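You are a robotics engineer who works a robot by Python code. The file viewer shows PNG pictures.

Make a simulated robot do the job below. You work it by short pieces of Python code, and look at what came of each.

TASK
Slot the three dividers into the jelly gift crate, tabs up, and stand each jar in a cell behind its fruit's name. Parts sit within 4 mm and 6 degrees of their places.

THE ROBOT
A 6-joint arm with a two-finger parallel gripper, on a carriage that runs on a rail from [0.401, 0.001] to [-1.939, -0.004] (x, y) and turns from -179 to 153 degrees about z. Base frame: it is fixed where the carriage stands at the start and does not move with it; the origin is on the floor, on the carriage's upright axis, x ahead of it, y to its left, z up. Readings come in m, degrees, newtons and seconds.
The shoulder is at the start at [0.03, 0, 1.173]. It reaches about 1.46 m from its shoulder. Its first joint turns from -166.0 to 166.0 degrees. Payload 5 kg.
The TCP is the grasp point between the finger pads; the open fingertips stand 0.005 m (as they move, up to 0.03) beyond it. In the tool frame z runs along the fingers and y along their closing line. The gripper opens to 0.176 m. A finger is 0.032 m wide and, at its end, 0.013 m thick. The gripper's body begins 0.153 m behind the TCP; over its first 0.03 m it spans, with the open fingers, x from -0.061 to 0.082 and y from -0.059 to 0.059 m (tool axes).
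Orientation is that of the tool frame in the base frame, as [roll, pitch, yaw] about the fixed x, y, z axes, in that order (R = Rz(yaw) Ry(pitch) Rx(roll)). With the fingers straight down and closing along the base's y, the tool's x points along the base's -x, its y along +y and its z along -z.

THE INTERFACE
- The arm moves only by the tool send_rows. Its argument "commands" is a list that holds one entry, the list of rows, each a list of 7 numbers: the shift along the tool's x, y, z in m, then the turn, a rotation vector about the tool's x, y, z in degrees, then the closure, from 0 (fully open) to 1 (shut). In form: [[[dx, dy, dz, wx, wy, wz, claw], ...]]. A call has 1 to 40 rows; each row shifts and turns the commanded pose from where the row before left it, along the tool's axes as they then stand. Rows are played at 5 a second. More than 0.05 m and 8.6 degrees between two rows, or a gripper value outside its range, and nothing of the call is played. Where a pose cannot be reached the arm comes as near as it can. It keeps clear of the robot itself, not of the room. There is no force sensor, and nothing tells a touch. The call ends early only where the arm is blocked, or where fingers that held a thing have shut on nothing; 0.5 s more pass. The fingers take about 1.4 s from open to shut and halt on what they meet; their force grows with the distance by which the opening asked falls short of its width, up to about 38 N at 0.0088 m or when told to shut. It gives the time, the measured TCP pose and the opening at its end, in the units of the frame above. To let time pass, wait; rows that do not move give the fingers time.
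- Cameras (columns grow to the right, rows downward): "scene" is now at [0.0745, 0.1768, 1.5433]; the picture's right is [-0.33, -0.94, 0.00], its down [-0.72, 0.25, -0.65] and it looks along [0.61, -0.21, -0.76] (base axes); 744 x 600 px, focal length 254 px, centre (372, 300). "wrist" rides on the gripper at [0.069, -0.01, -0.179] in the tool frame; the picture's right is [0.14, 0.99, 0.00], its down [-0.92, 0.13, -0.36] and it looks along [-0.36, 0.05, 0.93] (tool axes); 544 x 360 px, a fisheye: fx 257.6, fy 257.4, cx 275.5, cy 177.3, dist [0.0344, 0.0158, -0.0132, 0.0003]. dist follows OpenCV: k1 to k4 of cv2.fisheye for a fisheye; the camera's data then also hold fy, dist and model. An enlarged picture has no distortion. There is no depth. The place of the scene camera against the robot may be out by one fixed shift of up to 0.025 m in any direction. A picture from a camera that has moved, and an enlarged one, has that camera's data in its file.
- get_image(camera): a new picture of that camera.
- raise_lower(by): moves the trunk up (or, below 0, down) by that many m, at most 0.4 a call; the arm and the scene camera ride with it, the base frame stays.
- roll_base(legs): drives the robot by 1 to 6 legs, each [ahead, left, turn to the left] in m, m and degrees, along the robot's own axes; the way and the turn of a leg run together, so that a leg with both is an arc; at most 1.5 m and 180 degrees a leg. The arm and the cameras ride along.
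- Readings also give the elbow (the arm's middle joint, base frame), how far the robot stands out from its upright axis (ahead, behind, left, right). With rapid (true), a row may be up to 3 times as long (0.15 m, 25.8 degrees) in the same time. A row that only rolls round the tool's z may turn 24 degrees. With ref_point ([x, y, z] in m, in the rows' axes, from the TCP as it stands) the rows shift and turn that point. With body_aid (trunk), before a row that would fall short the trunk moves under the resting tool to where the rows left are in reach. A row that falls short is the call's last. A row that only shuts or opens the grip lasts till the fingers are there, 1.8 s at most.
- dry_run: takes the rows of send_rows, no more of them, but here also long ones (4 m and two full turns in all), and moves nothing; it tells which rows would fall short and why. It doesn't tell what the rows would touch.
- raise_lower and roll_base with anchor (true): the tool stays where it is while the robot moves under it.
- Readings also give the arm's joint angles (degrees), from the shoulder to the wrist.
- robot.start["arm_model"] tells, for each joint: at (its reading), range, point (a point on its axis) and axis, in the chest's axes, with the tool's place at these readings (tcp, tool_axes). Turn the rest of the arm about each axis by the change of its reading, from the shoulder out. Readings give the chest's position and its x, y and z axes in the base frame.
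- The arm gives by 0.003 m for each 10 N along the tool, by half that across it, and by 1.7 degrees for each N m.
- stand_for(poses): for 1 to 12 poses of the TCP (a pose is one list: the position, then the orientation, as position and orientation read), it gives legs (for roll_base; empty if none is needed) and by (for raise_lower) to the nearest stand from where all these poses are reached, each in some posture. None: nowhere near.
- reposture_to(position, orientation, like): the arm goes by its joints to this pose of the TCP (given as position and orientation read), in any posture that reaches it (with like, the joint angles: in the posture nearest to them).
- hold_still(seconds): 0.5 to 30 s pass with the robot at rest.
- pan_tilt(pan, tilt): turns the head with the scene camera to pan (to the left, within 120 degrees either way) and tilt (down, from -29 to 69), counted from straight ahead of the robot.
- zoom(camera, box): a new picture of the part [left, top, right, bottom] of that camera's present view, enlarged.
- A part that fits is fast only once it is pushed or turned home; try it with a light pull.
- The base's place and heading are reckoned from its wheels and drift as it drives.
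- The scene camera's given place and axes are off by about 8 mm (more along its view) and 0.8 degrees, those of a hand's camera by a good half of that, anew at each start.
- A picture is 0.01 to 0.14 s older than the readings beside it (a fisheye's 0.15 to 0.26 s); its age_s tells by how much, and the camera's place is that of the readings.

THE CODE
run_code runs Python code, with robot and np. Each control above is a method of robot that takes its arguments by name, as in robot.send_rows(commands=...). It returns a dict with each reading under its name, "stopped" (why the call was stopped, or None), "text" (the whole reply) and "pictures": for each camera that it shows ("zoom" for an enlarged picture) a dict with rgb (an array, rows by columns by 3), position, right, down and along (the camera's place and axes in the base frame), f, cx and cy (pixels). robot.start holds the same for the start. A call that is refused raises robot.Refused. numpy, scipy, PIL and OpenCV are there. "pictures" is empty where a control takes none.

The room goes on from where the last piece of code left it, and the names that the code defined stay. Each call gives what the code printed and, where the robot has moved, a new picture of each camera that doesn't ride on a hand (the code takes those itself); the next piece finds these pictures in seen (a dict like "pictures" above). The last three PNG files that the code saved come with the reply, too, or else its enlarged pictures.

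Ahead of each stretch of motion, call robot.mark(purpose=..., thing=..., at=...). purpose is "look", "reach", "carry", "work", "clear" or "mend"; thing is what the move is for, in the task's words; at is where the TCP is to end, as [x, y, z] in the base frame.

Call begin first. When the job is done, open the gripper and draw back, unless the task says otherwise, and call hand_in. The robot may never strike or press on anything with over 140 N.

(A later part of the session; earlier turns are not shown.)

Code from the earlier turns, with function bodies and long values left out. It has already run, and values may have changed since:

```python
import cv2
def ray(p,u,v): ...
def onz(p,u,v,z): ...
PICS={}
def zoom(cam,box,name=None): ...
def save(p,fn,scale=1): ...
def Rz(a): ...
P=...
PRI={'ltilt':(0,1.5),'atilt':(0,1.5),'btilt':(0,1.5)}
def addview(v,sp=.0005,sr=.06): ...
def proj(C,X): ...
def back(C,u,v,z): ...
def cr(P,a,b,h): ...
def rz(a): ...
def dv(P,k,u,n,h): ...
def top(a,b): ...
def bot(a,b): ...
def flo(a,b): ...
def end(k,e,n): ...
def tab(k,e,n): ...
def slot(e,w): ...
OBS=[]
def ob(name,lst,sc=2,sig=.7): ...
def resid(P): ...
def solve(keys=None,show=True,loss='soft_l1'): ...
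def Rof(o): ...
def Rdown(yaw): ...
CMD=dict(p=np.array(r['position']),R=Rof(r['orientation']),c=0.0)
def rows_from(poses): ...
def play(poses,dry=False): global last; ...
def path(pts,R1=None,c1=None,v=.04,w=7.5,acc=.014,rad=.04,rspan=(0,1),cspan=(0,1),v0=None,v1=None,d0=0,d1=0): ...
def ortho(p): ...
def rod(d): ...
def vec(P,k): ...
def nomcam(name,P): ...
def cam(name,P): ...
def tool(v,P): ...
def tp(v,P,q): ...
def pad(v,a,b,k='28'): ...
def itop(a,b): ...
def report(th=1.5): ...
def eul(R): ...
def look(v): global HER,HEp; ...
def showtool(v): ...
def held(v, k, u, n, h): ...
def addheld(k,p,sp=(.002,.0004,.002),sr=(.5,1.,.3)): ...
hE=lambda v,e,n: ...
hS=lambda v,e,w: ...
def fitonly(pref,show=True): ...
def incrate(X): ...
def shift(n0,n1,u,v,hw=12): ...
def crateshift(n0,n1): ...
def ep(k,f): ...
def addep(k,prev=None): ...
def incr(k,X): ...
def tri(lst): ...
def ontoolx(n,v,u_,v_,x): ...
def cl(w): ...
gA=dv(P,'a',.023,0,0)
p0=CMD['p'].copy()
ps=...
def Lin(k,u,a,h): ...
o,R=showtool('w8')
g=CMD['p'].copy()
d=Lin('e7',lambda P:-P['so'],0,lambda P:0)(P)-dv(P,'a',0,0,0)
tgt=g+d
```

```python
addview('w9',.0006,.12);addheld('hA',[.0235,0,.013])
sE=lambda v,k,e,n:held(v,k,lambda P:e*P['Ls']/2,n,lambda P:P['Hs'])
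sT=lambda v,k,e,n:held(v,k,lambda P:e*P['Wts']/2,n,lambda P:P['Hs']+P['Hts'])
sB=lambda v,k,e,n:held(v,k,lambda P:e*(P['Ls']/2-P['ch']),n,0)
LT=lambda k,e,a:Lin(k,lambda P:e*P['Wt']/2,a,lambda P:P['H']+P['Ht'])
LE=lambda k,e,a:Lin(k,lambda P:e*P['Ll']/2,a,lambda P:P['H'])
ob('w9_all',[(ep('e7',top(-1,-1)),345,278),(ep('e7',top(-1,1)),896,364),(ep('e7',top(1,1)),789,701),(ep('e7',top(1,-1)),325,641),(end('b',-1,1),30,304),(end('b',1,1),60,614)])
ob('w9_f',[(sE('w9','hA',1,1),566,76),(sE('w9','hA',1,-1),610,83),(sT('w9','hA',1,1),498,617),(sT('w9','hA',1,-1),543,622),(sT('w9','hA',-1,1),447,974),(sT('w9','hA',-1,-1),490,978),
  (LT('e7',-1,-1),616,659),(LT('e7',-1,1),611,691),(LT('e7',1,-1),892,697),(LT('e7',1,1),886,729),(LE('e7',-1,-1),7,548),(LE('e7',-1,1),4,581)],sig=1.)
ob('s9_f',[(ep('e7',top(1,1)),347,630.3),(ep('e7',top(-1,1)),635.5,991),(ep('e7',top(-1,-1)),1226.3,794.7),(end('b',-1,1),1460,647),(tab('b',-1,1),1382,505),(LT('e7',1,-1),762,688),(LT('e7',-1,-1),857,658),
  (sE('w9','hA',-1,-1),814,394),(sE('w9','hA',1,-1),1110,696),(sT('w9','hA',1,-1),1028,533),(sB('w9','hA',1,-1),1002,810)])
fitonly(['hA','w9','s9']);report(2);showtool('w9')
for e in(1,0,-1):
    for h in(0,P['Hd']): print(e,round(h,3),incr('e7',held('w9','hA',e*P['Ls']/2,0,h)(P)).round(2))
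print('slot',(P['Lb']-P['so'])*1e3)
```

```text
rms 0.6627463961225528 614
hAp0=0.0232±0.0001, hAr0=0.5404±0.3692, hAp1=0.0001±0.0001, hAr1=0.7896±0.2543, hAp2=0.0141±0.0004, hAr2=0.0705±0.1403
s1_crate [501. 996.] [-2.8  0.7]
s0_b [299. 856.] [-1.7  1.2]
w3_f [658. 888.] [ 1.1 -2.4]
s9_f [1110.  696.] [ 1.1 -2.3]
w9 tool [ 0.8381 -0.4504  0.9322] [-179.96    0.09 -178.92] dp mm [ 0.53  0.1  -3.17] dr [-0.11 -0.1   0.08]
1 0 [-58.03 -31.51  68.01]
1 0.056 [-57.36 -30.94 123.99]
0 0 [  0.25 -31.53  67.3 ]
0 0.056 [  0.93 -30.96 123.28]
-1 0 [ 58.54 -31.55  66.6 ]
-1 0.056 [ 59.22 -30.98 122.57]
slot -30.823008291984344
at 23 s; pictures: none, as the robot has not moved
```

```python
zoom('wrist',[130,10,440,300],'w9_all2');zoom('scene',[440,245,564,345],'s9_f2')
for n in('w9','w9_f','w9_all','w9_all2','s1_crate','s5_f','s7_f','s8_f','s9_f','s9_f2'): print(n,PICS[n]['position'],PICS[n]['along'],PICS[n]['right'],PICS[n]['age_s'],PICS[n]['f'],PICS[n]['cx'],PICS[n]['cy'])
print(shift('w9_all','w9_all2',345,290),shift('w9_all','w9_all2',880,370),shift('s9_f','s9_f2',1010,790))
def overlay(n,fn,segs=(),pts=(),sc=2):
    im=cv2.resize(PICS[n]['rgb'],None,fx=sc,fy=sc,interpolation=cv2.INTER_CUBIC);C=cam(n,P)
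    for sg in segs:
        uv=proj(C,np.array(sg))*sc-.5;cv2.polylines(im,[(uv*16).round().astype(np.int32)],False,(0,255,255),1,cv2.LINE_AA,4)
    for m,f,uv,sg in OBS:
        if m==n:
            cv2.circle(im,tuple(((proj(C,f(P))[0]*sc-.5)*16).round().astype(int)),40,(0,255,0),1,cv2.LINE_AA,4)
    save(im,fn)
for m,f,uv,sg in OBS:
    if m[1]=='9': print(m,uv*2,(proj(cam(m,P),f(P))[0]-uv).round(1))
overlay('s9_f','a.png')
```

```text
w9 [ 0.7703 -0.4617  1.1082] [ 0.3572  0.0574 -0.9322] [-0.1583  0.9874  0.0001] 0.233 257.6 275.5 177.3
w9_f [ 0.7703 -0.4617  1.1082] [ 0.3572  0.0574 -0.9322] [-0.1583  0.9874  0.0001] 0.233 1070.1 227.5 532.3
w9_all [ 0.7703 -0.4617  1.1082] [ 0.3572  0.0574 -0.9322] [-0.1583  0.9874  0.0001] 0.233 343.3 250.1 320.0
w9_all2 [ 0.7703 -0.4617  1.1082] [ 0.3572  0.0574 -0.9322] [-0.1583  0.9874  0.0001] 0.233 343.3 250.1 320.0
s1_crate [0.4468 0.1772 1.5433] [ 0.6085 -0.216  -0.7636] [-0.3343 -0.9425  0.0001] 0.125 1526.9 -438.0 270.0
s5_f [0.4471 0.1772 1.5433] [ 0.6085 -0.216  -0.7636] [-0.3344 -0.9424  0.0001] 0.127 1526.9 -408.0 330.0
s7_f [0.447  0.177  1.5434] [ 0.6086 -0.216  -0.7635] [-0.3345 -0.9424  0.    ] 0.111 1526.9 -408.0 330.0
s8_f [0.447  0.1772 1.5433] [ 0.6086 -0.216  -0.7635] [-0.3344 -0.9424  0.0001] 0.128 1526.9 -408.0 330.0
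s9_f [0.4473 0.1769 1.5432] [ 0.6084 -0.2159 -0.7637] [-0.3345 -0.9424  0.    ] 0.112 1526.9 -408.0 330.0
s9_f2 [0.4473 0.1769 1.5432] [ 0.6084 -0.2159 -0.7637] [-0.3345 -0.9424  0.    ] 0.112 1526.9 -408.0 330.0
(0.0, 0.0, 1.0) (0.0, 0.0, 1.0) (0.0, 0.0, 1.0)
w9_all [345. 278.] [-0.8 -0.1]
w9_all [896. 364.] [ 0.8 -0.6]
w9_all [789. 701.] [-0.1 -0.1]
w9_all [325. 641.] [0.1 0.1]
w9_all [ 30. 304.] [-0.9 -0.3]
w9_all [ 60. 614.] [-0.9  0.5]
w9_f [566.  76.] [-0.   0.7]
w9_f [610.  83.] [0.3 0.6]
w9_f [498. 617.] [ 0.2 -1. ]
w9_f [543. 622.] [ 0.2 -0.4]
w9_f [447. 974.] [-0.2 -1.5]
w9_f [490. 978.] [-0.5 -0.7]
w9_f [616. 659.] [0.5 0.5]
w9_f [611. 691.] [0.3 1.1]
w9_f [892. 697.] [0.6 0.8]
w9_f [886. 729.] [0.1 1.2]
w9_f [  7. 548.] [-0.5  0.1]
w9_f [  4. 581.] [ 0.  -0.3]
s9_f [347.  630.3] [0.6 0.1]
s9_f [635.5 991. ] [0.4 0.7]
s9_f [1226.3  794.7] [0.1 0.2]
s9_f [1460.  647.] [0.4 0.5]
s9_f [1382.  505.] [0.2 0.1]
s9_f [762. 688.] [-0.3  0.6]
s9_f [857. 658.] [-0.4  0.8]
s9_f [814. 394.] [-1.1  0.1]
s9_f [1110.  696.] [ 1.1 -2.3]
s9_f [1028.  533.] [-0.5 -0.8]
s9_f [1002.  810.] [-0.7 -1.2]
at 23 s; pictures: a.png
```

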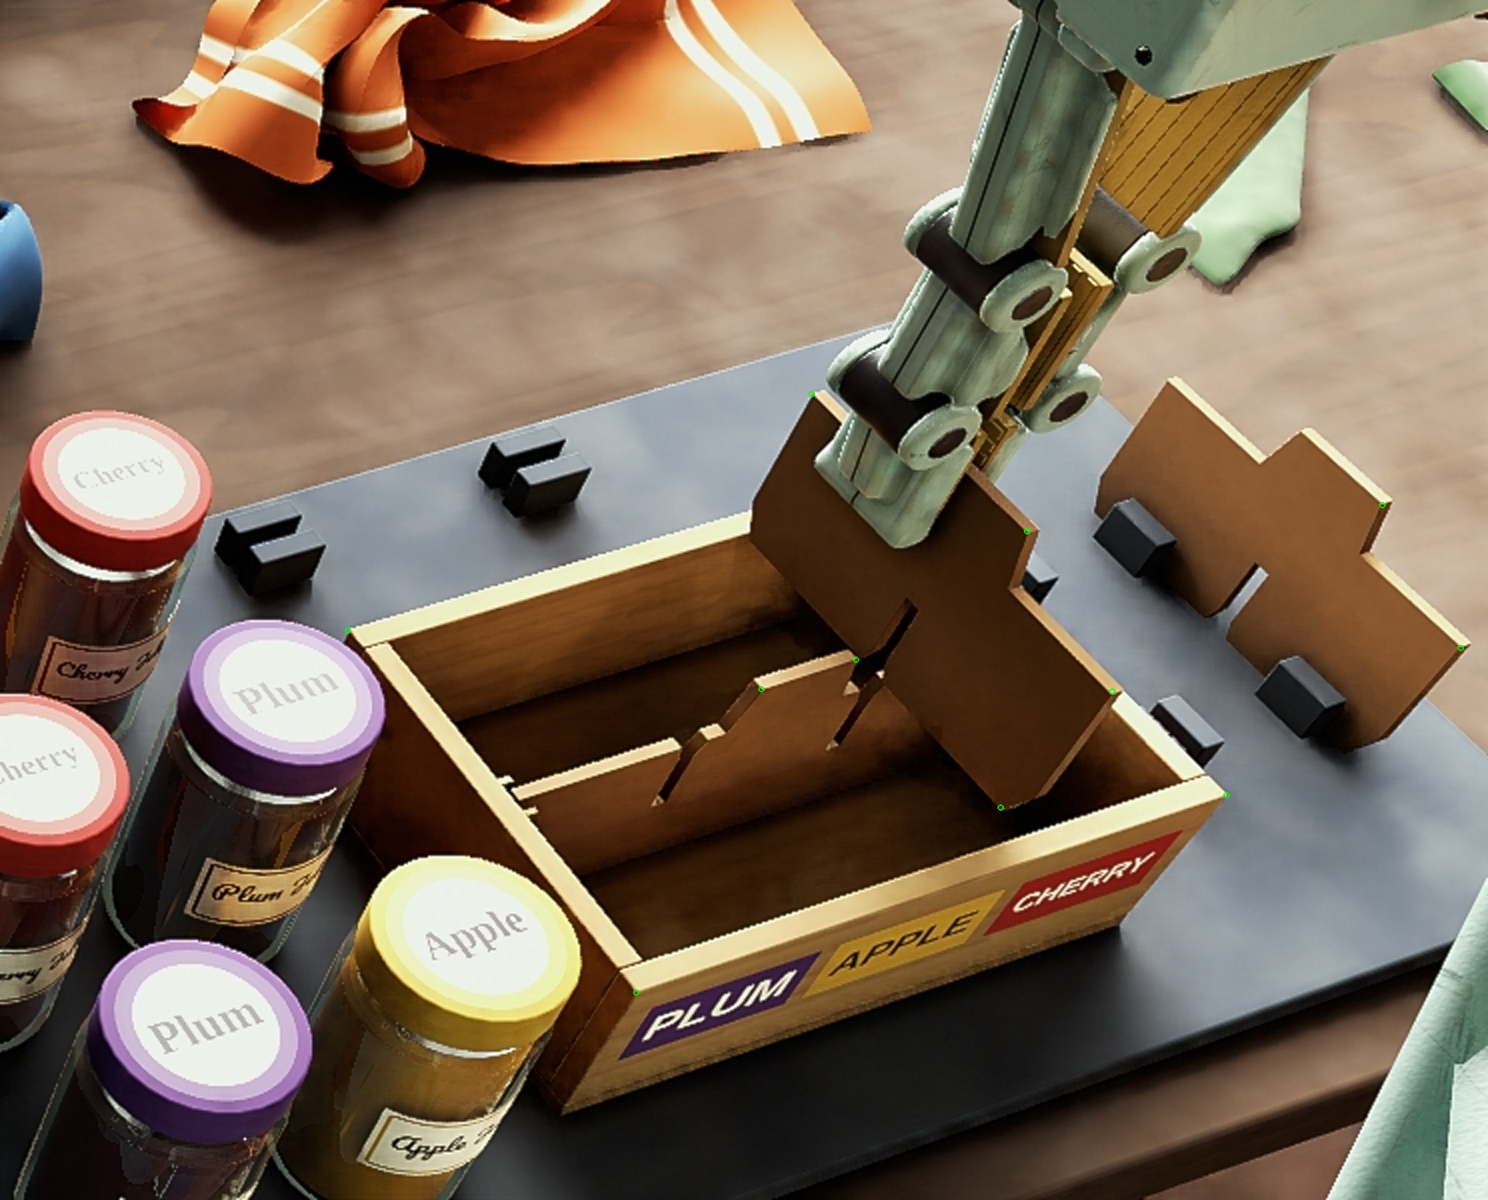

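```python
import time
print(last['clock']);time.sleep(.5)
zz=robot.zoom(camera='wrist',box=[130,10,440,300]);print(zz['text'][:300]);PICS['w9_all3']=zz['pictures']['zoom']
zoom('scene',[440,245,564,345],'s9_f3')
n='w9_all3';print(PICS[n]['position'],PICS[n]['along'],PICS[n]['age_s'])
print(shift('w9_all','w9_all3',345,290),shift('w9_all','w9_all3',880,370),shift('s9_f','s9_f3',1010,790))
addview('w9',.004,.3);fitonly(['hA','w9','s9']);showtool('w9')
for m,f,uv,sg in OBS:
    if m[1]=='9': print(m,uv*2,(proj(cam(m,P),f(P))[0]-uv).round(1))
overlay('w9_all','a.png')
```

```text
23.2
1.33 times; it has an f, cx and cy of its own
[ 0.7703 -0.4617  1.1082] [ 0.3572  0.0574 -0.9322] 0.233
(0.0, 0.0, 1.0) (0.0, 0.0, 1.0) (0.0, 0.0, 1.0)
rms 0.6163008623275732 614
hAp0=0.0232±0.0001, hAr0=0.5140±0.3614, hAp1=0.0001±0.0001, hAr1=0.9331±0.2596, hAp2=0.0142±0.0004, hAr2=0.0461±0.1378
w9 tool [ 0.8377 -0.4502  0.9325] [-179.82    0.39 -178.99] dp mm [ 1.42 -1.06 -3.61] dr [-0.39 -0.29  0.07]
w9_all [345. 278.] [-1.  -0.1]
w9_all [896. 364.] [ 1.1 -0.9]
w9_all [789. 701.] [-0.1 -0.4]
w9_all [325. 641.] [ 0.3 -0.1]
w9_all [ 30. 304.] [-0.6  0. ]
w9_all [ 60. 614.] [-0.   0.3]
w9_f [566.  76.] [-0.   0.6]
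w9_f [610.  83.] [0.3 0.5]
w9_f [498. 617.] [ 0.2 -0.8]
w9_f [543. 622.] [ 0.2 -0.2]
w9_f [447. 974.] [-0.1 -1.4]
w9_f [490. 978.] [-0.5 -0.7]
w9_f [616. 659.] [0.1 0.5]
w9_f [611. 691.] [-0.1  1.1]
w9_f [892. 697.] [0.2 0.7]
w9_f [886. 729.] [-0.3  1.1]
w9_f [  7. 548.] [-0.3  0.1]
w9_f [  4. 581.] [ 0.3 -0.4]
s9_f [347.  630.3] [0.6 0.1]
s9_f [635.5 991. ] [0.4 0.7]
s9_f [1226.3  794.7] [0.1 0.1]
s9_f [1460.  647.] [0.4 0.4]
s9_f [1382.  505.] [ 0.1 -0. ]
s9_f [762. 688.] [-0.3  0.6]
s9_f [857. 658.] [-0.5  0.8]
s9_f [814. 394.] [-0.8  0. ]
s9_f [1110.  696.] [ 1.1 -1.8]
s9_f [1028.  533.] [-0.3 -0.5]
s9_f [1002.  810.] [-0.7 -1. ]
at 23 s; pictures: a.png
```

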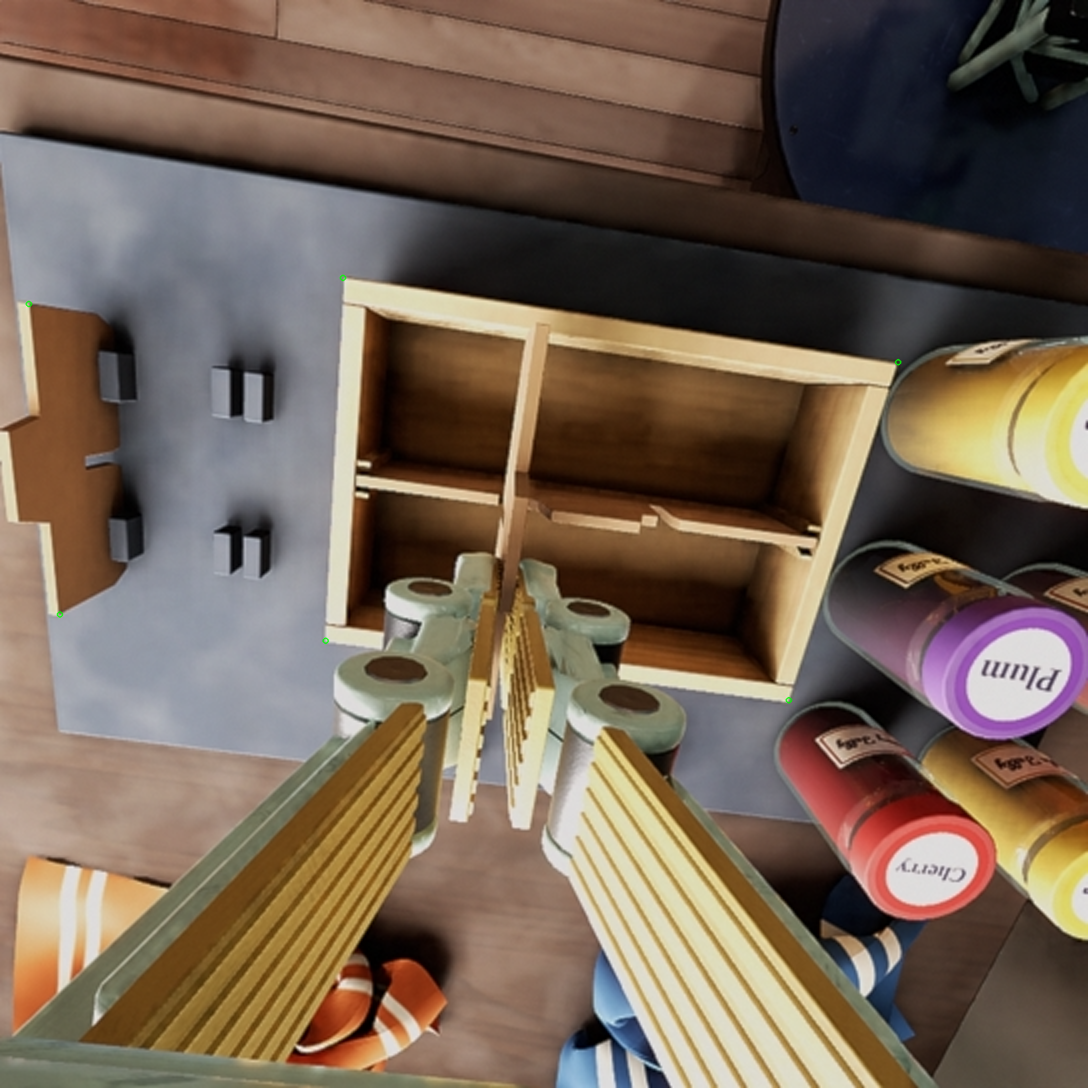

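```python
last=robot.hold_still(seconds=.5);print(last['position'],last['orientation']);look('w10')
zoom('wrist',[225,60,345,180],'w10_f');zoom('wrist',[130,10,440,300],'w10_all');zoom('scene',[440,245,564,345],'s10_f');addview('s10')
print(shift('w9_all','w10_all',345,290),shift('w9_all','w10_all',880,370),shift('s9_f','s10_f',1010,790),shift('w9_f','w10_f',470,970))
save(PICS['w10_f'],'b.png',2)
```

```text
[0.8381, -0.4521, 0.9291] [-180.0, -0.1, -178.9]
HE [ 0.0687 -0.008  -0.1793] [-17.5089 -15.3362  80.9785]
tool by camera [ 0.8386 -0.4504  0.9294] [-179.94    0.03 -178.84]
(-1.125, -0.75, 0.99) (2.75, 0.0, 1.0) (-1.0, 0.875, 0.9) (0.0, 0.0, 0.98)
at 24 s; pictures: scene, b.png
```

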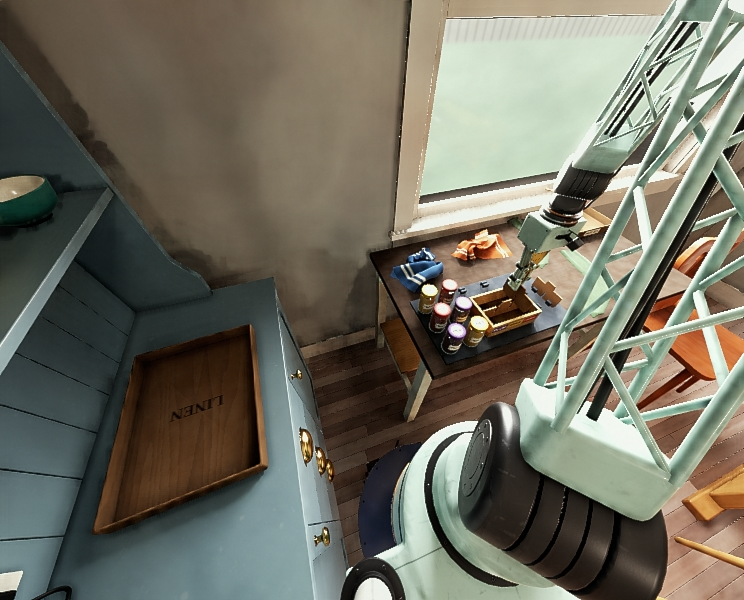

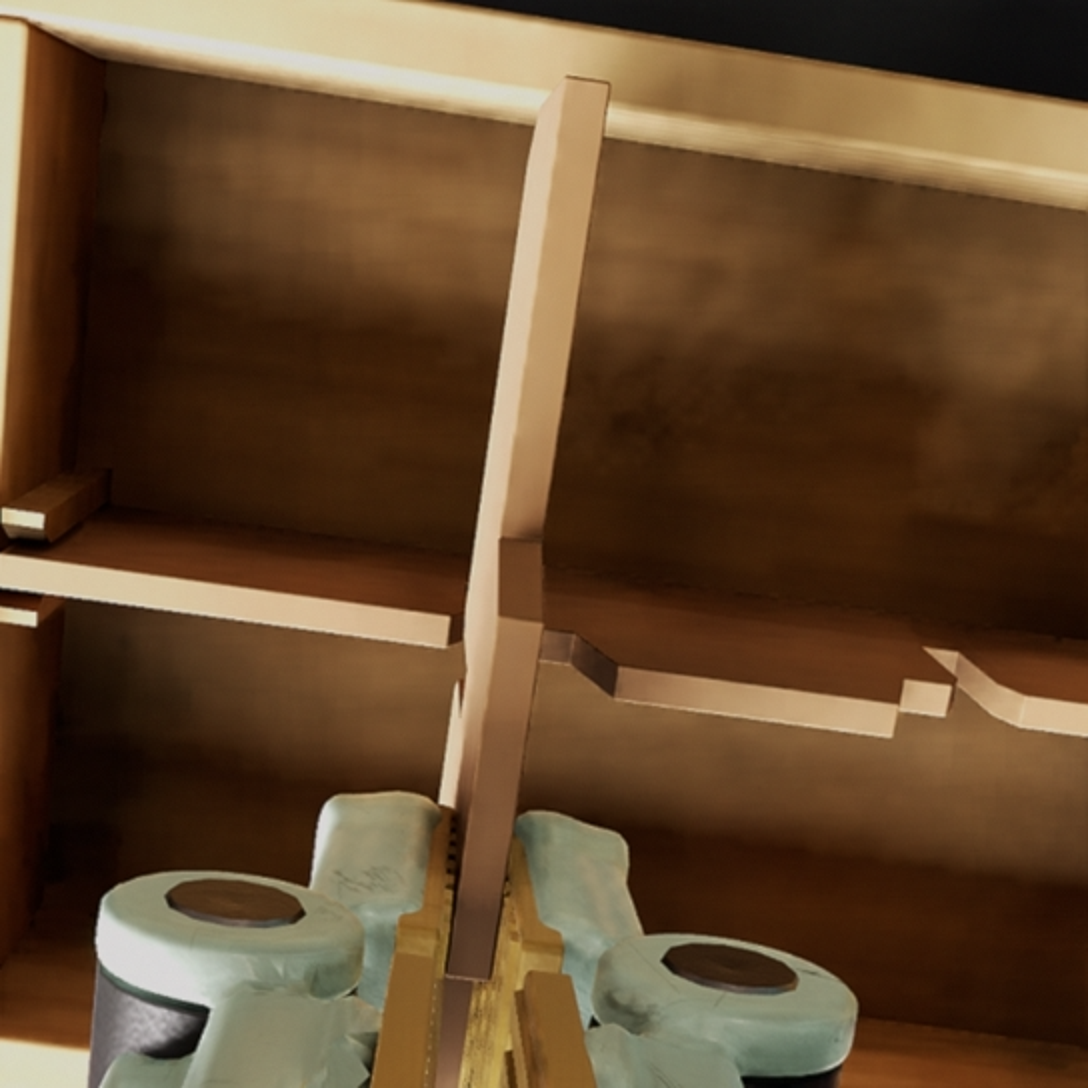

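```python
OBS[:]=[o for o in OBS if o[0][1]!='9']
addview('w10',.0008,.12)
ob('w10_all',[(ep('e7',top(-1,-1)),342.7,276.5),(ep('e7',top(-1,1)),901.5,364)])
ob('w10_f',[(sE('w10','hA',1,1),566,76),(sE('w10','hA',1,-1),610,83),(sT('w10','hA',1,1),498,617),(sT('w10','hA',1,-1),543,622),(sT('w10','hA',-1,1),447,974),(sT('w10','hA',-1,-1),490,978),
  (LT('e7',-1,-1),619,666),(LT('e7',-1,1),614,698),(LT('e7',1,-1),898,705),(LT('e7',1,1),892,737)],sig=1.)
ob('s10_f',[(ep('e7',top(1,1)),347,630.3),(ep('e7',top(-1,1)),635.5,991),(ep('e7',top(-1,-1)),1226.3,794.7),(end('b',-1,1),1460,647),(tab('b',-1,1),1382,505),(LT('e7',1,-1),762,688),(LT('e7',-1,-1),857,658),
  (sE('w10','hA',-1,-1),812,396),(sE('w10','hA',1,-1),1108,698),(sT('w10','hA',1,-1),1026,535),(sB('w10','hA',1,-1),1000,812)])
fitonly(['hA','w10','s10']);report(2);showtool('w10')
for e in(1,0,-1):
    for h in(0,P['Hd']): print(e,round(h,3),incr('e7',held('w10','hA',e*P['Ls']/2,0,h)(P)).round(2))
print('slot',(P['Lb']-P['so'])*1e3)
```

```text
rms 0.5930630802387951 614
hAp0=0.0233±0.0001, hAr0=0.6057±0.3774, hAp1=0.0000±0.0001, hAr1=0.4365±0.2544, hAp2=0.0131±0.0004, hAr2=0.0764±0.1390
s1_crate [501. 996.] [-2.8  0.7]
s0_b [299. 856.] [-1.7  1.2]
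w3_f [658. 888.] [ 1.1 -2.4]
w10 tool [ 0.838  -0.4505  0.9296] [-179.95    0.05 -178.88] dp mm [ 0.01 -0.59 -0.41] dr [-0.02 -0.01  0.04]
1 0 [-57.88 -31.83  66.14]
1 0.056 [-57.5  -31.18 122.12]
0 0 [  0.41 -31.8   65.75]
0 0.056 [  0.79 -31.16 121.73]
-1 0 [ 58.7  -31.78  65.36]
-1 0.056 [ 59.08 -31.14 121.34]
slot -30.823008291984344
at 24 s; pictures: none, as the robot has not moved
```

```python
q=CMD['p']+np.array([-.0005,.0007,0])
robot.mark(purpose='work',thing='first short divider',at=[float(q[0]),float(q[1]),float(q[2]-.0615)])
ps=path([q+[0,0,-.003],q+[0,0,-.0615]],None,v=.009,acc=.005,rad=.001,v1=.003,d1=.006)
play(ps+[ps[-1]]);look('w11')
zoom('wrist',[225,60,345,180],'w11_f');zoom('wrist',[130,10,440,300],'w11_all');zoom('scene',[440,245,564,345],'s11_f');addview('s11')
crateshift('s8_f','s11_f')
save(PICS['w11_all'],'a.png',2);save(PICS['w11_f'],'b.png',2);save(PICS['s11_f'],'c.png',2)
```

```text
11 rows; stopped: None | pos [0.8368, -0.4502, 0.8696] ori [-179.9, 0.0, -179.0] w 0.0042 | cmd [ 0.837  -0.4498  0.8685] [-180.    0. -179.] | err mm [-0.2 -0.4  1.1]
HE [ 0.0682 -0.0084 -0.1785] [-17.3713 -15.0871  80.9605]
tool by camera [ 0.837  -0.4487  0.8688] [-179.89   -0.12 -178.88]
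crate px shift [(0.0, -0.25, 0.98), (-0.625, -0.5, 0.83), (-0.125, -0.125, 0.99), (-0.25, -0.375, 0.97)] ref (-0.125, 0.125, 1.0)
at 26 s; pictures: scene, a.png, b.png, c.png
```

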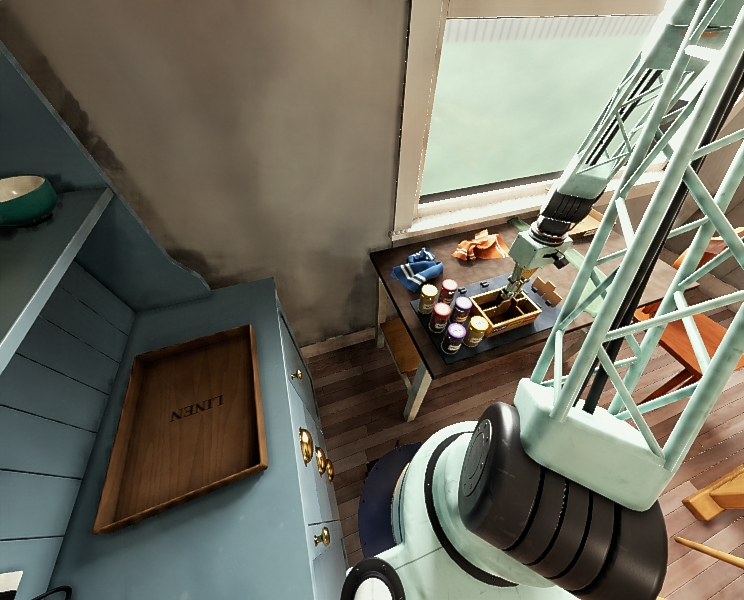

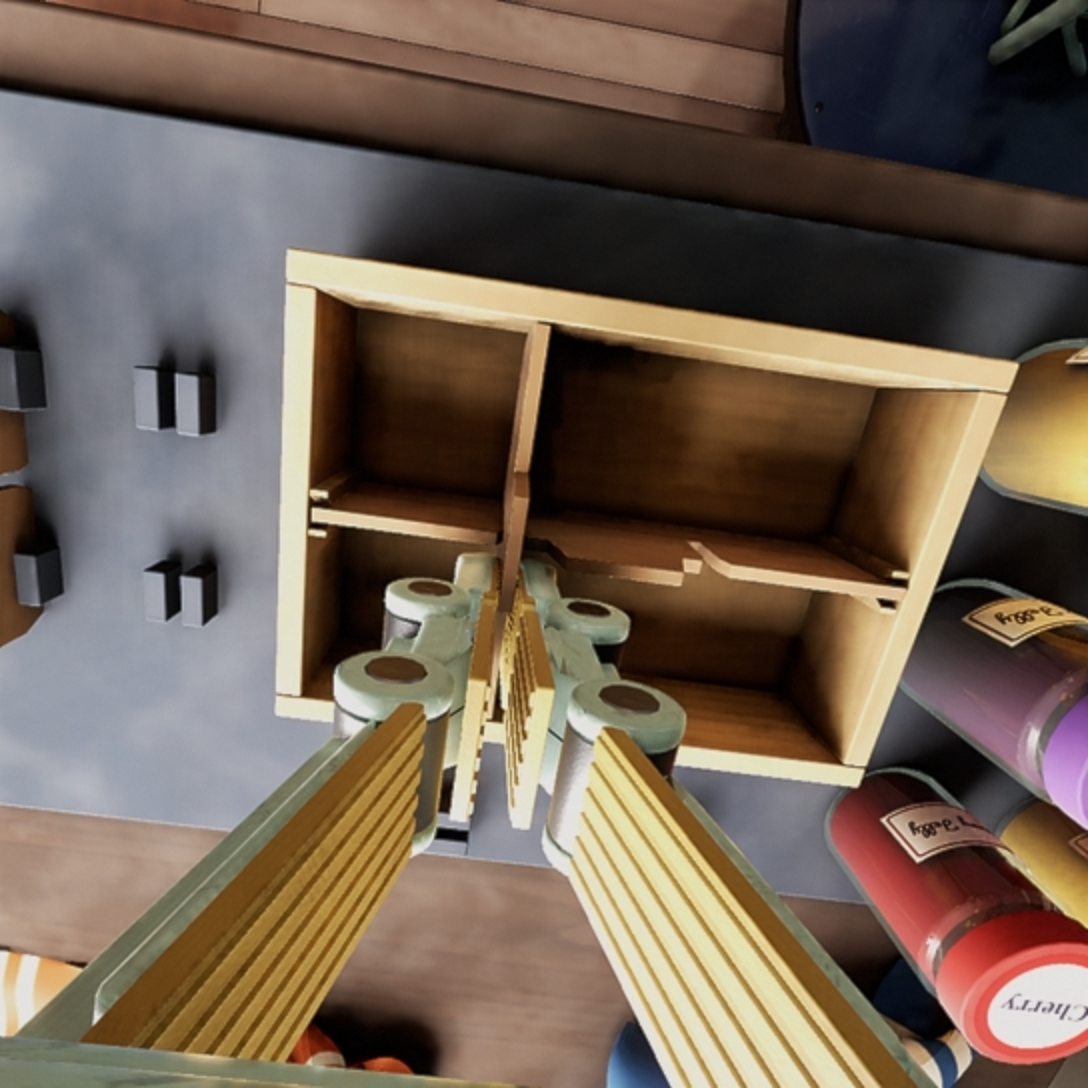

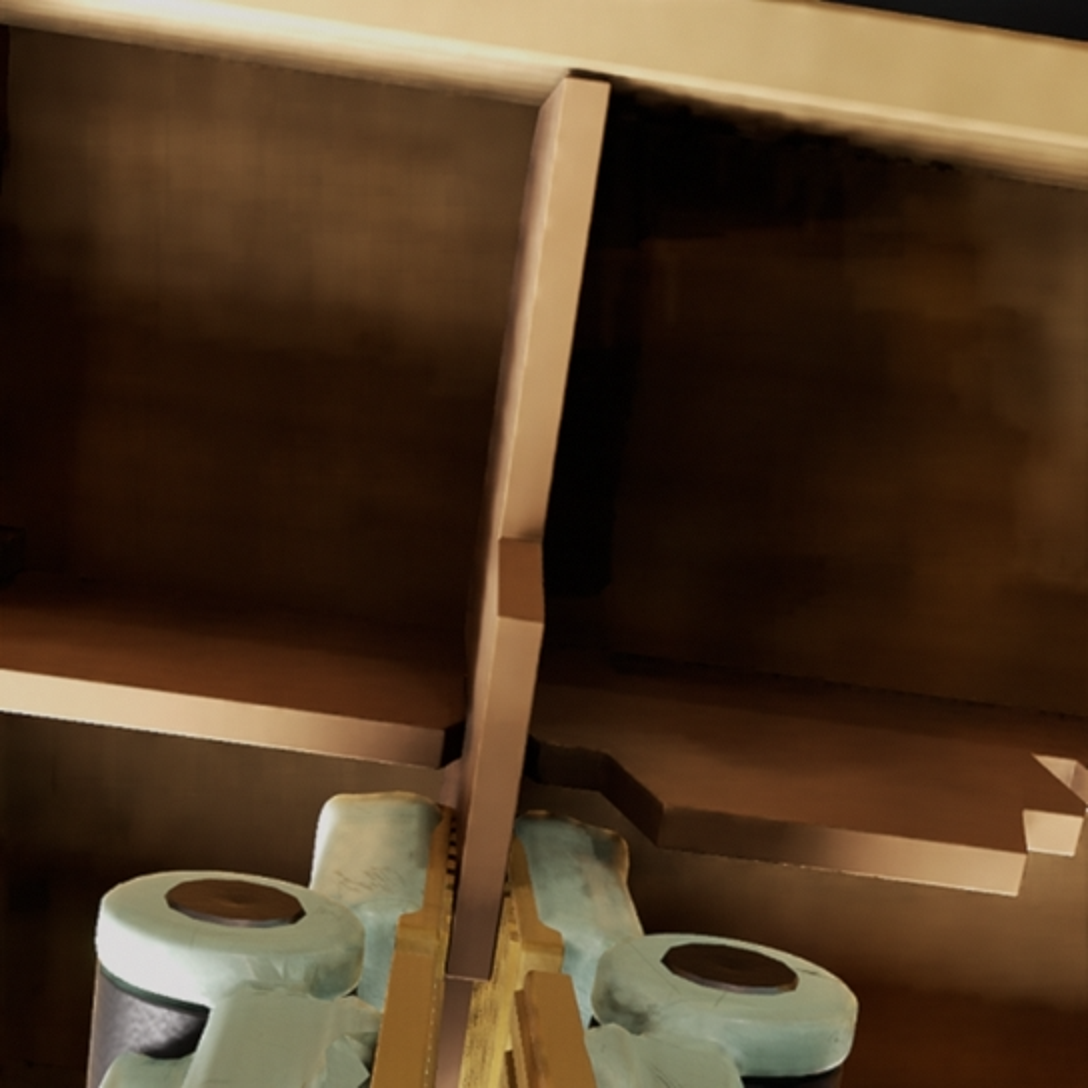

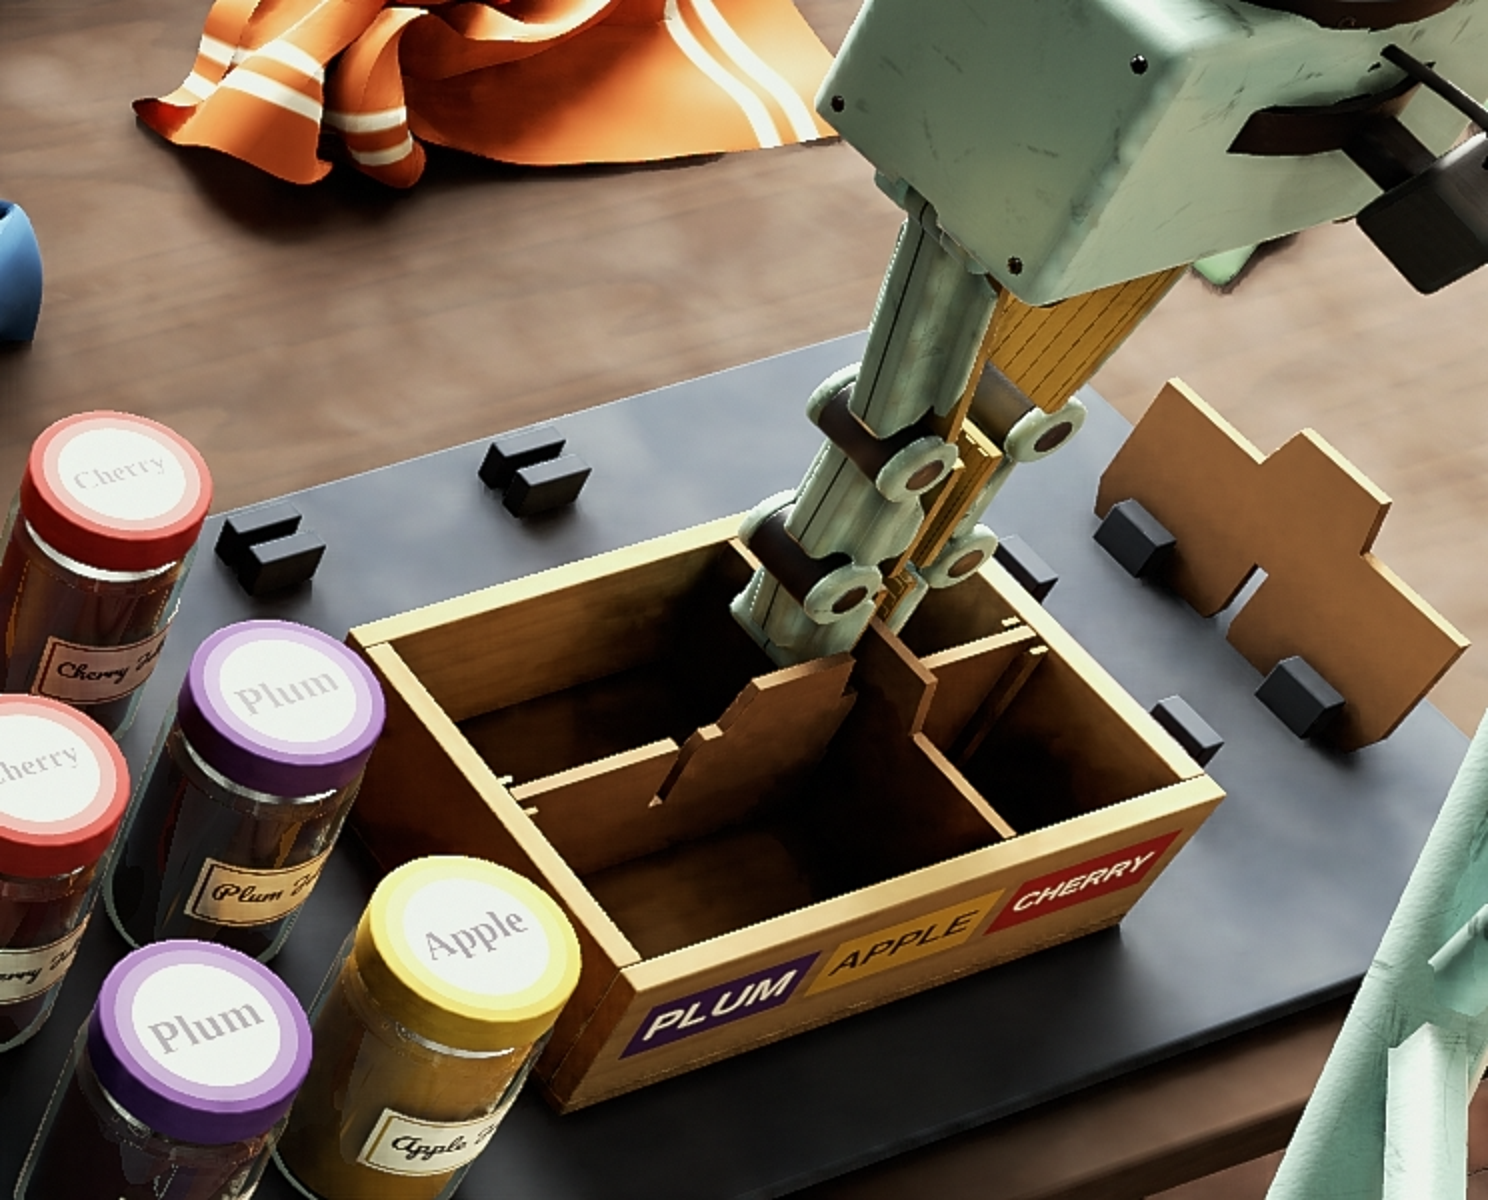

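```python
addep('e11','e7');addview('w11',.001,.2)
ob('w11_all',[(ep('e11',top(-1,-1)),287,248),(ep('e11',top(-1,1)),1020,363),(ep('e11',top(1,1)),858,787),(ep('e11',top(1,-1)),275,715)])
ob('s11_f',[(ep('e11',top(1,1)),346.8,630),(ep('e11',top(-1,1)),635.5,990.5),(ep('e11',top(-1,-1)),1225.6,793.9),(end('b',-1,1),1460,647),(tab('b',-1,1),1382,505),(sE('w11','hA',-1,-1),727,541),(sE('w11','hA',1,-1),1005,838),(sT('w11','hA',1,-1),927,685)])
fitonly(['e11','w11','s11']);showtool('w11')
for e in(1,-1): print(e,incr('e11',held('w11','hA',e*P['Ls']/2,0,P['Hd'])(P)).round(2))
assert abs(incr('e11',held('w11','hA',0,0,P['Hd'])(P))[2]-62)<1.2
robot.mark(purpose='clear',thing='first short divider',at=[float(x) for x in CMD['p']])
play([(CMD['p'],CMD['R'],cl(.022))])
gB=dv(P,'b',.023,0,0);gB[2]=.864
robot.mark(purpose='reach',thing='second short divider',at=[float(x) for x in gB])
p0=CMD['p'].copy()
ps=path([[p0[0],p0[1],.935],[gB[0],gB[1],.935],gB],Rdown(180.85),v=.04,acc=.011,rad=.032,v1=.014,d1=.03)
play(ps+[ps[-1]]);look('w12')
zoom('wrist',[225,60,345,180],'w12_f');zoom('wrist',[130,10,440,300],'w12_all');zoom('scene',[440,245,564,345],'s12_f');addview('s12')
crateshift('s11_f','s12_f')
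save(PICS['w12_all'],'a.png',2);save(PICS['w12_f'],'b.png',2);save(PICS['s12_f'],'c.png',2)
```

```text
rms 0.5921102131278262 650
e11x=0.0007±0.0004, e11y=-0.0004±0.0004, e11yaw=-0.0971±0.1149
w11 tool [ 0.8372 -0.4497  0.8696] [-179.87   -0.03 -178.88] dp mm [-0.9   0.03 -0.68] dr [-0.08 -0.03 -0.01]
1 [-58.46 -30.38  62.21]
-1 [ 58.12 -30.25  61.25]
1 rows; stopped: None | pos [0.8374, -0.4497, 0.8675] ori [-179.9, -0.1, -179.0] w 0.0222 | cmd [ 0.837  -0.4498  0.8685] [-180.    0. -179.] | err mm [ 0.4  0.1 -1. ]
13 rows; stopped: None | pos [0.8529, -0.6297, 0.8628] ori [-180.0, -0.1, -179.0] w 0.0222 | cmd [ 0.8544 -0.6289  0.864 ] [ 180.      0.   -179.15] | err mm [-1.5 -0.8 -1.2]
HE [ 0.068  -0.0097 -0.1806] [-17.4356 -15.2602  81.0129]
tool by camera [ 0.8538 -0.6297  0.8643] [-179.94   -0.07 -178.96]
crate px shift [(0.25, 0.0, 0.99), (0.125, 0.0, 0.96), (0.125, 0.0, 1.0), (0.125, 0.0, 1.0)] ref (0.0, 0.0, 1.0)
at 30 s; pictures: scene, a.png, b.png, c.png
```

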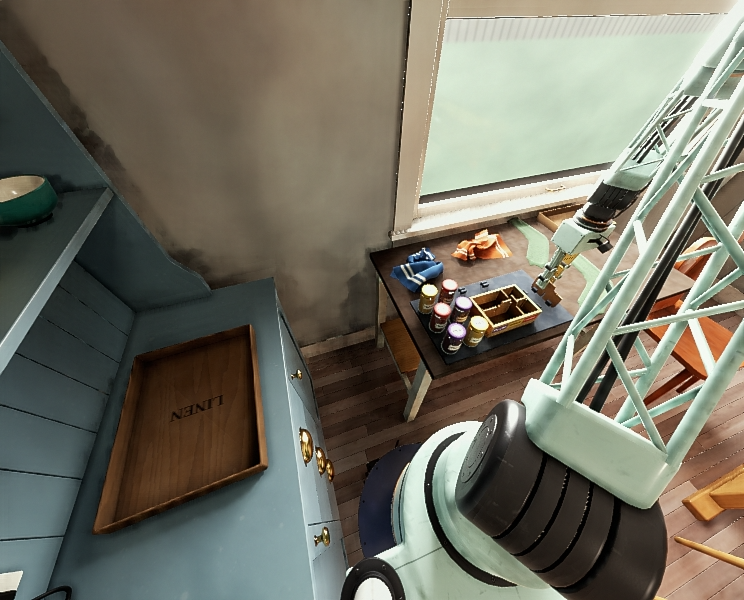

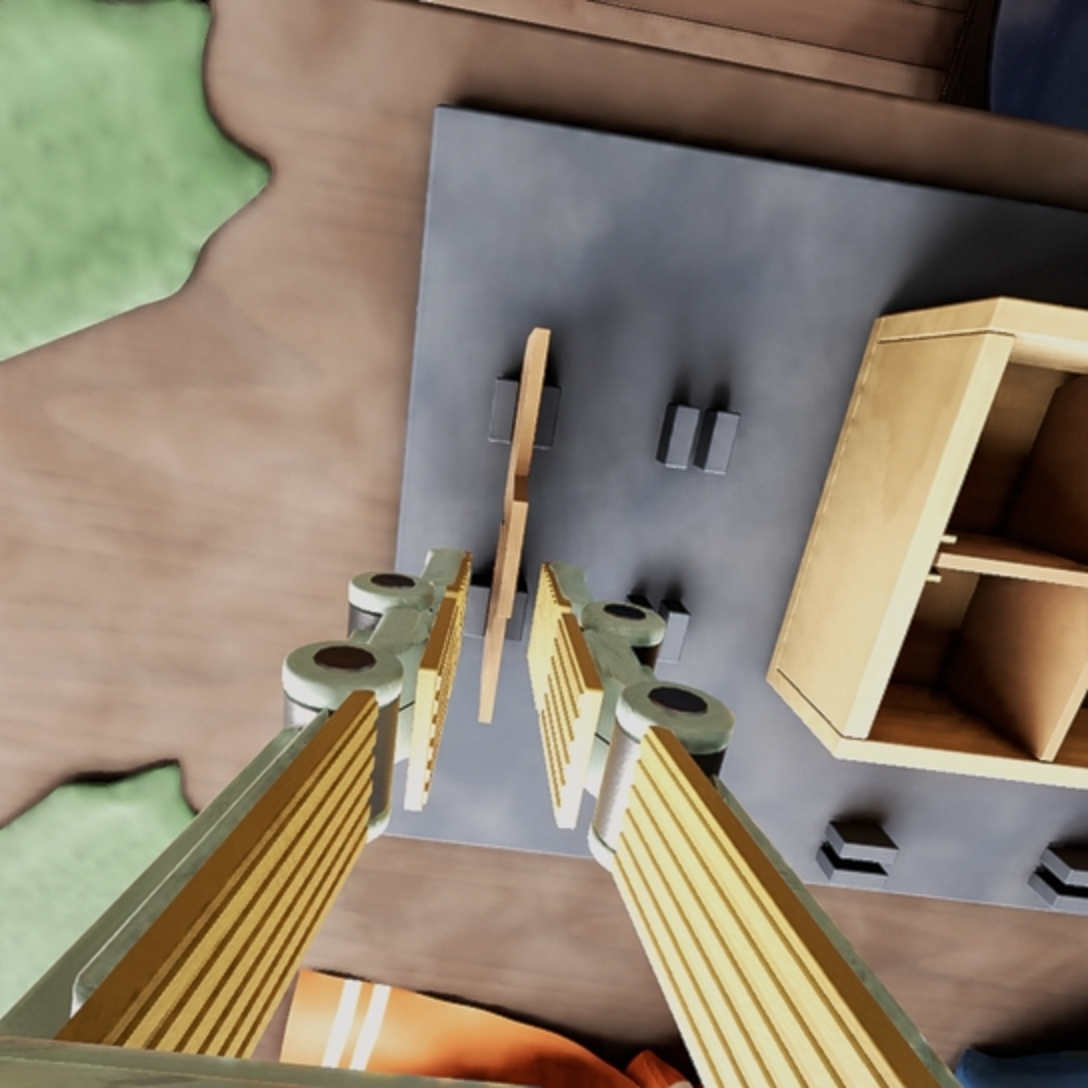

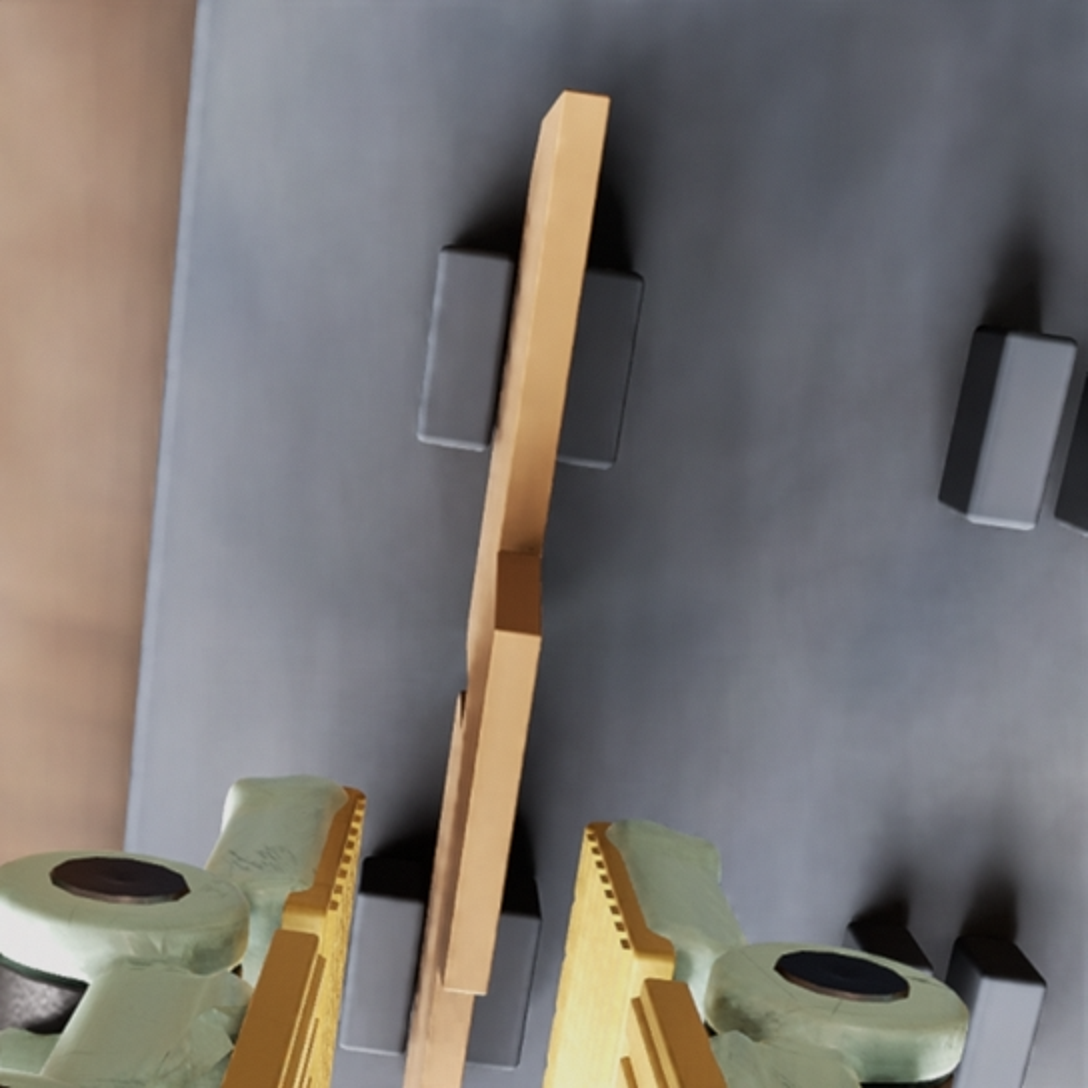

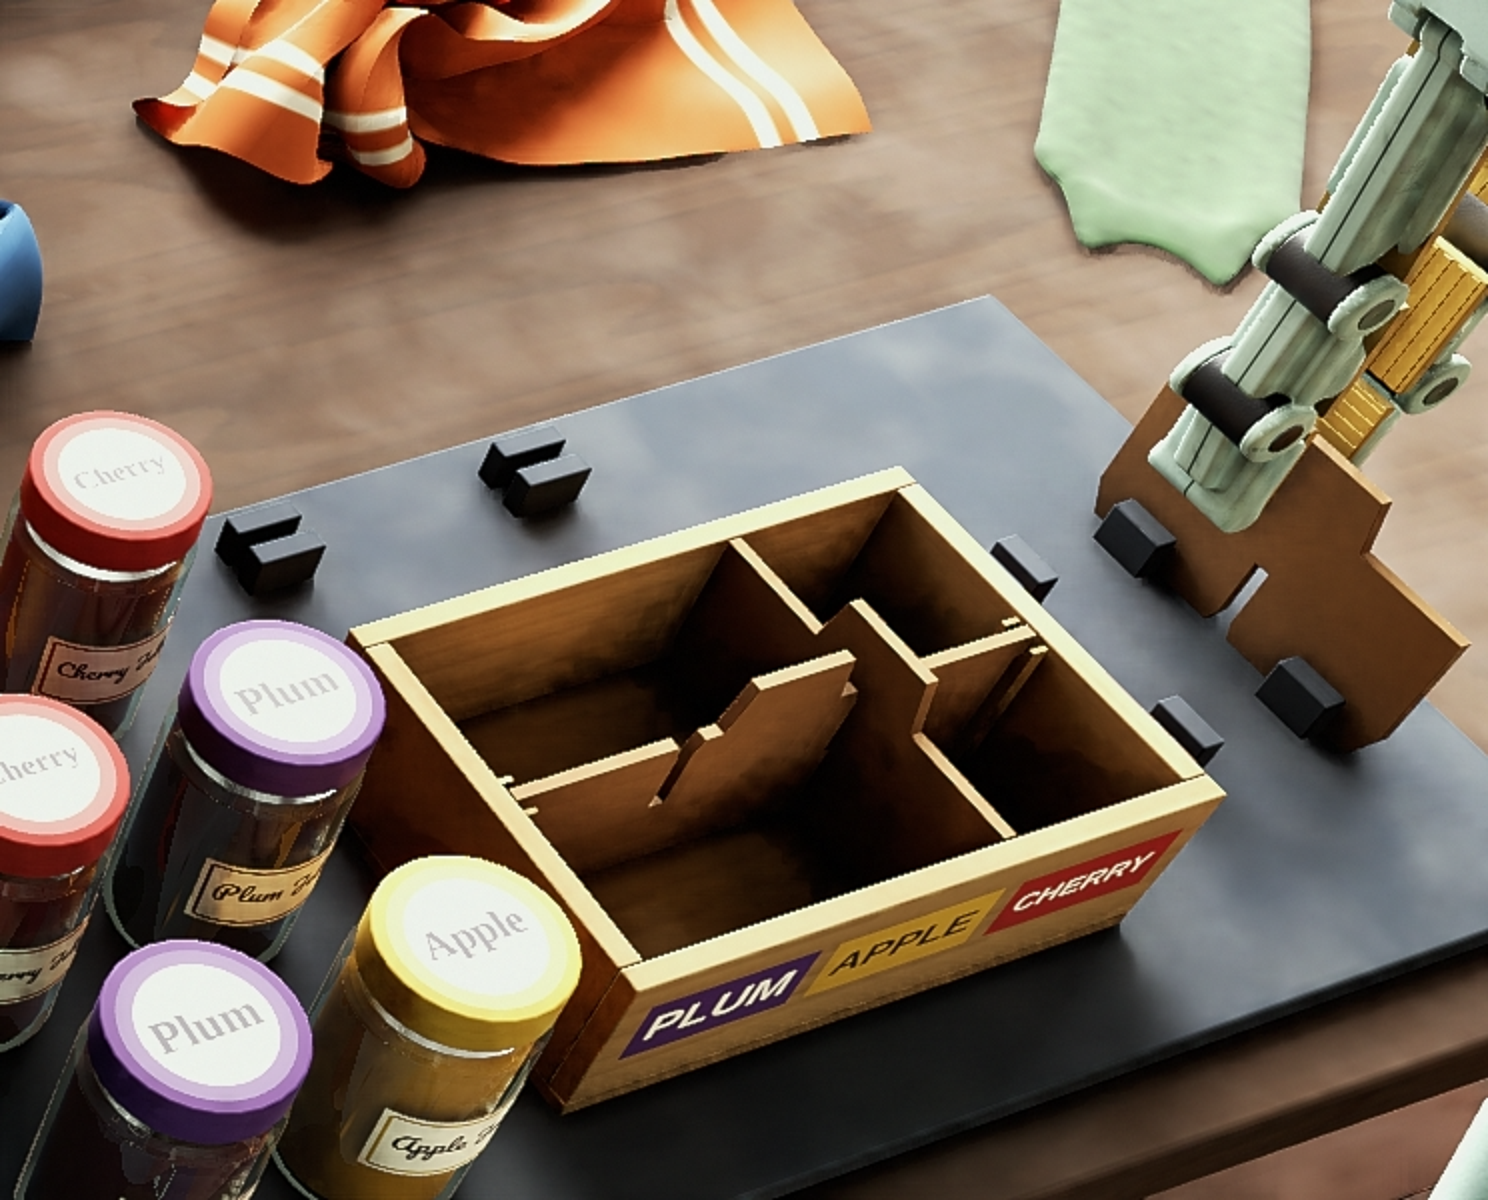

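```python
play([(CMD['p'],CMD['R'],1.)])
assert .002<last['grip_width']<.006
g=CMD['p'].copy();tgt=np.array([.8348,-.3888,g[2]])
robot.mark(purpose='carry',thing='second short divider',at=[float(tgt[0]),float(tgt[1]),float(g[2]+.006)])
ps=path([g+[0,0,.102],tgt+[0,0,.102],tgt+[0,0,.067]],Rdown(180.9),v=.04,acc=.011,rad=[.065,.024],v0=.013,d0=.02,v1=.011,d1=.035)
play(ps+[ps[-1]]);look('w13')
zoom('wrist',[225,60,345,180],'w13_f');zoom('wrist',[130,10,440,300],'w13_all');zoom('scene',[440,245,564,345],'s13_f');addview('s13')
zoom('wrist',[330,50,520,290],'w13_jars')
save(PICS['w13_all'],'a.png',2);save(PICS['w13_f'],'b.png',2);save(PICS['s13_f'],'c.png',2)
```

```text
1 rows; stopped: None | pos [0.853, -0.6296, 0.8628] ori [-180.0, -0.1, -179.0] w 0.0038 | cmd [ 0.8544 -0.6289  0.864 ] [ 180.      0.   -179.15] | err mm [-1.4 -0.7 -1.2]
16 rows; stopped: None | pos [0.8327, -0.3884, 0.9295] ori [-180.0, -0.1, -179.0] w 0.0038 | cmd [ 0.8348 -0.3888  0.931 ] [-180.     0.  -179.1] | err mm [-2.1  0.4 -1.5]
HE [ 0.0673 -0.0084 -0.1807] [-17.4328 -15.1435  81.0337]
tool by camera [ 0.834  -0.3869  0.931 ] [ 179.99   -0.15 -178.96]
at 34 s; pictures: scene, a.png, b.png, c.png
```

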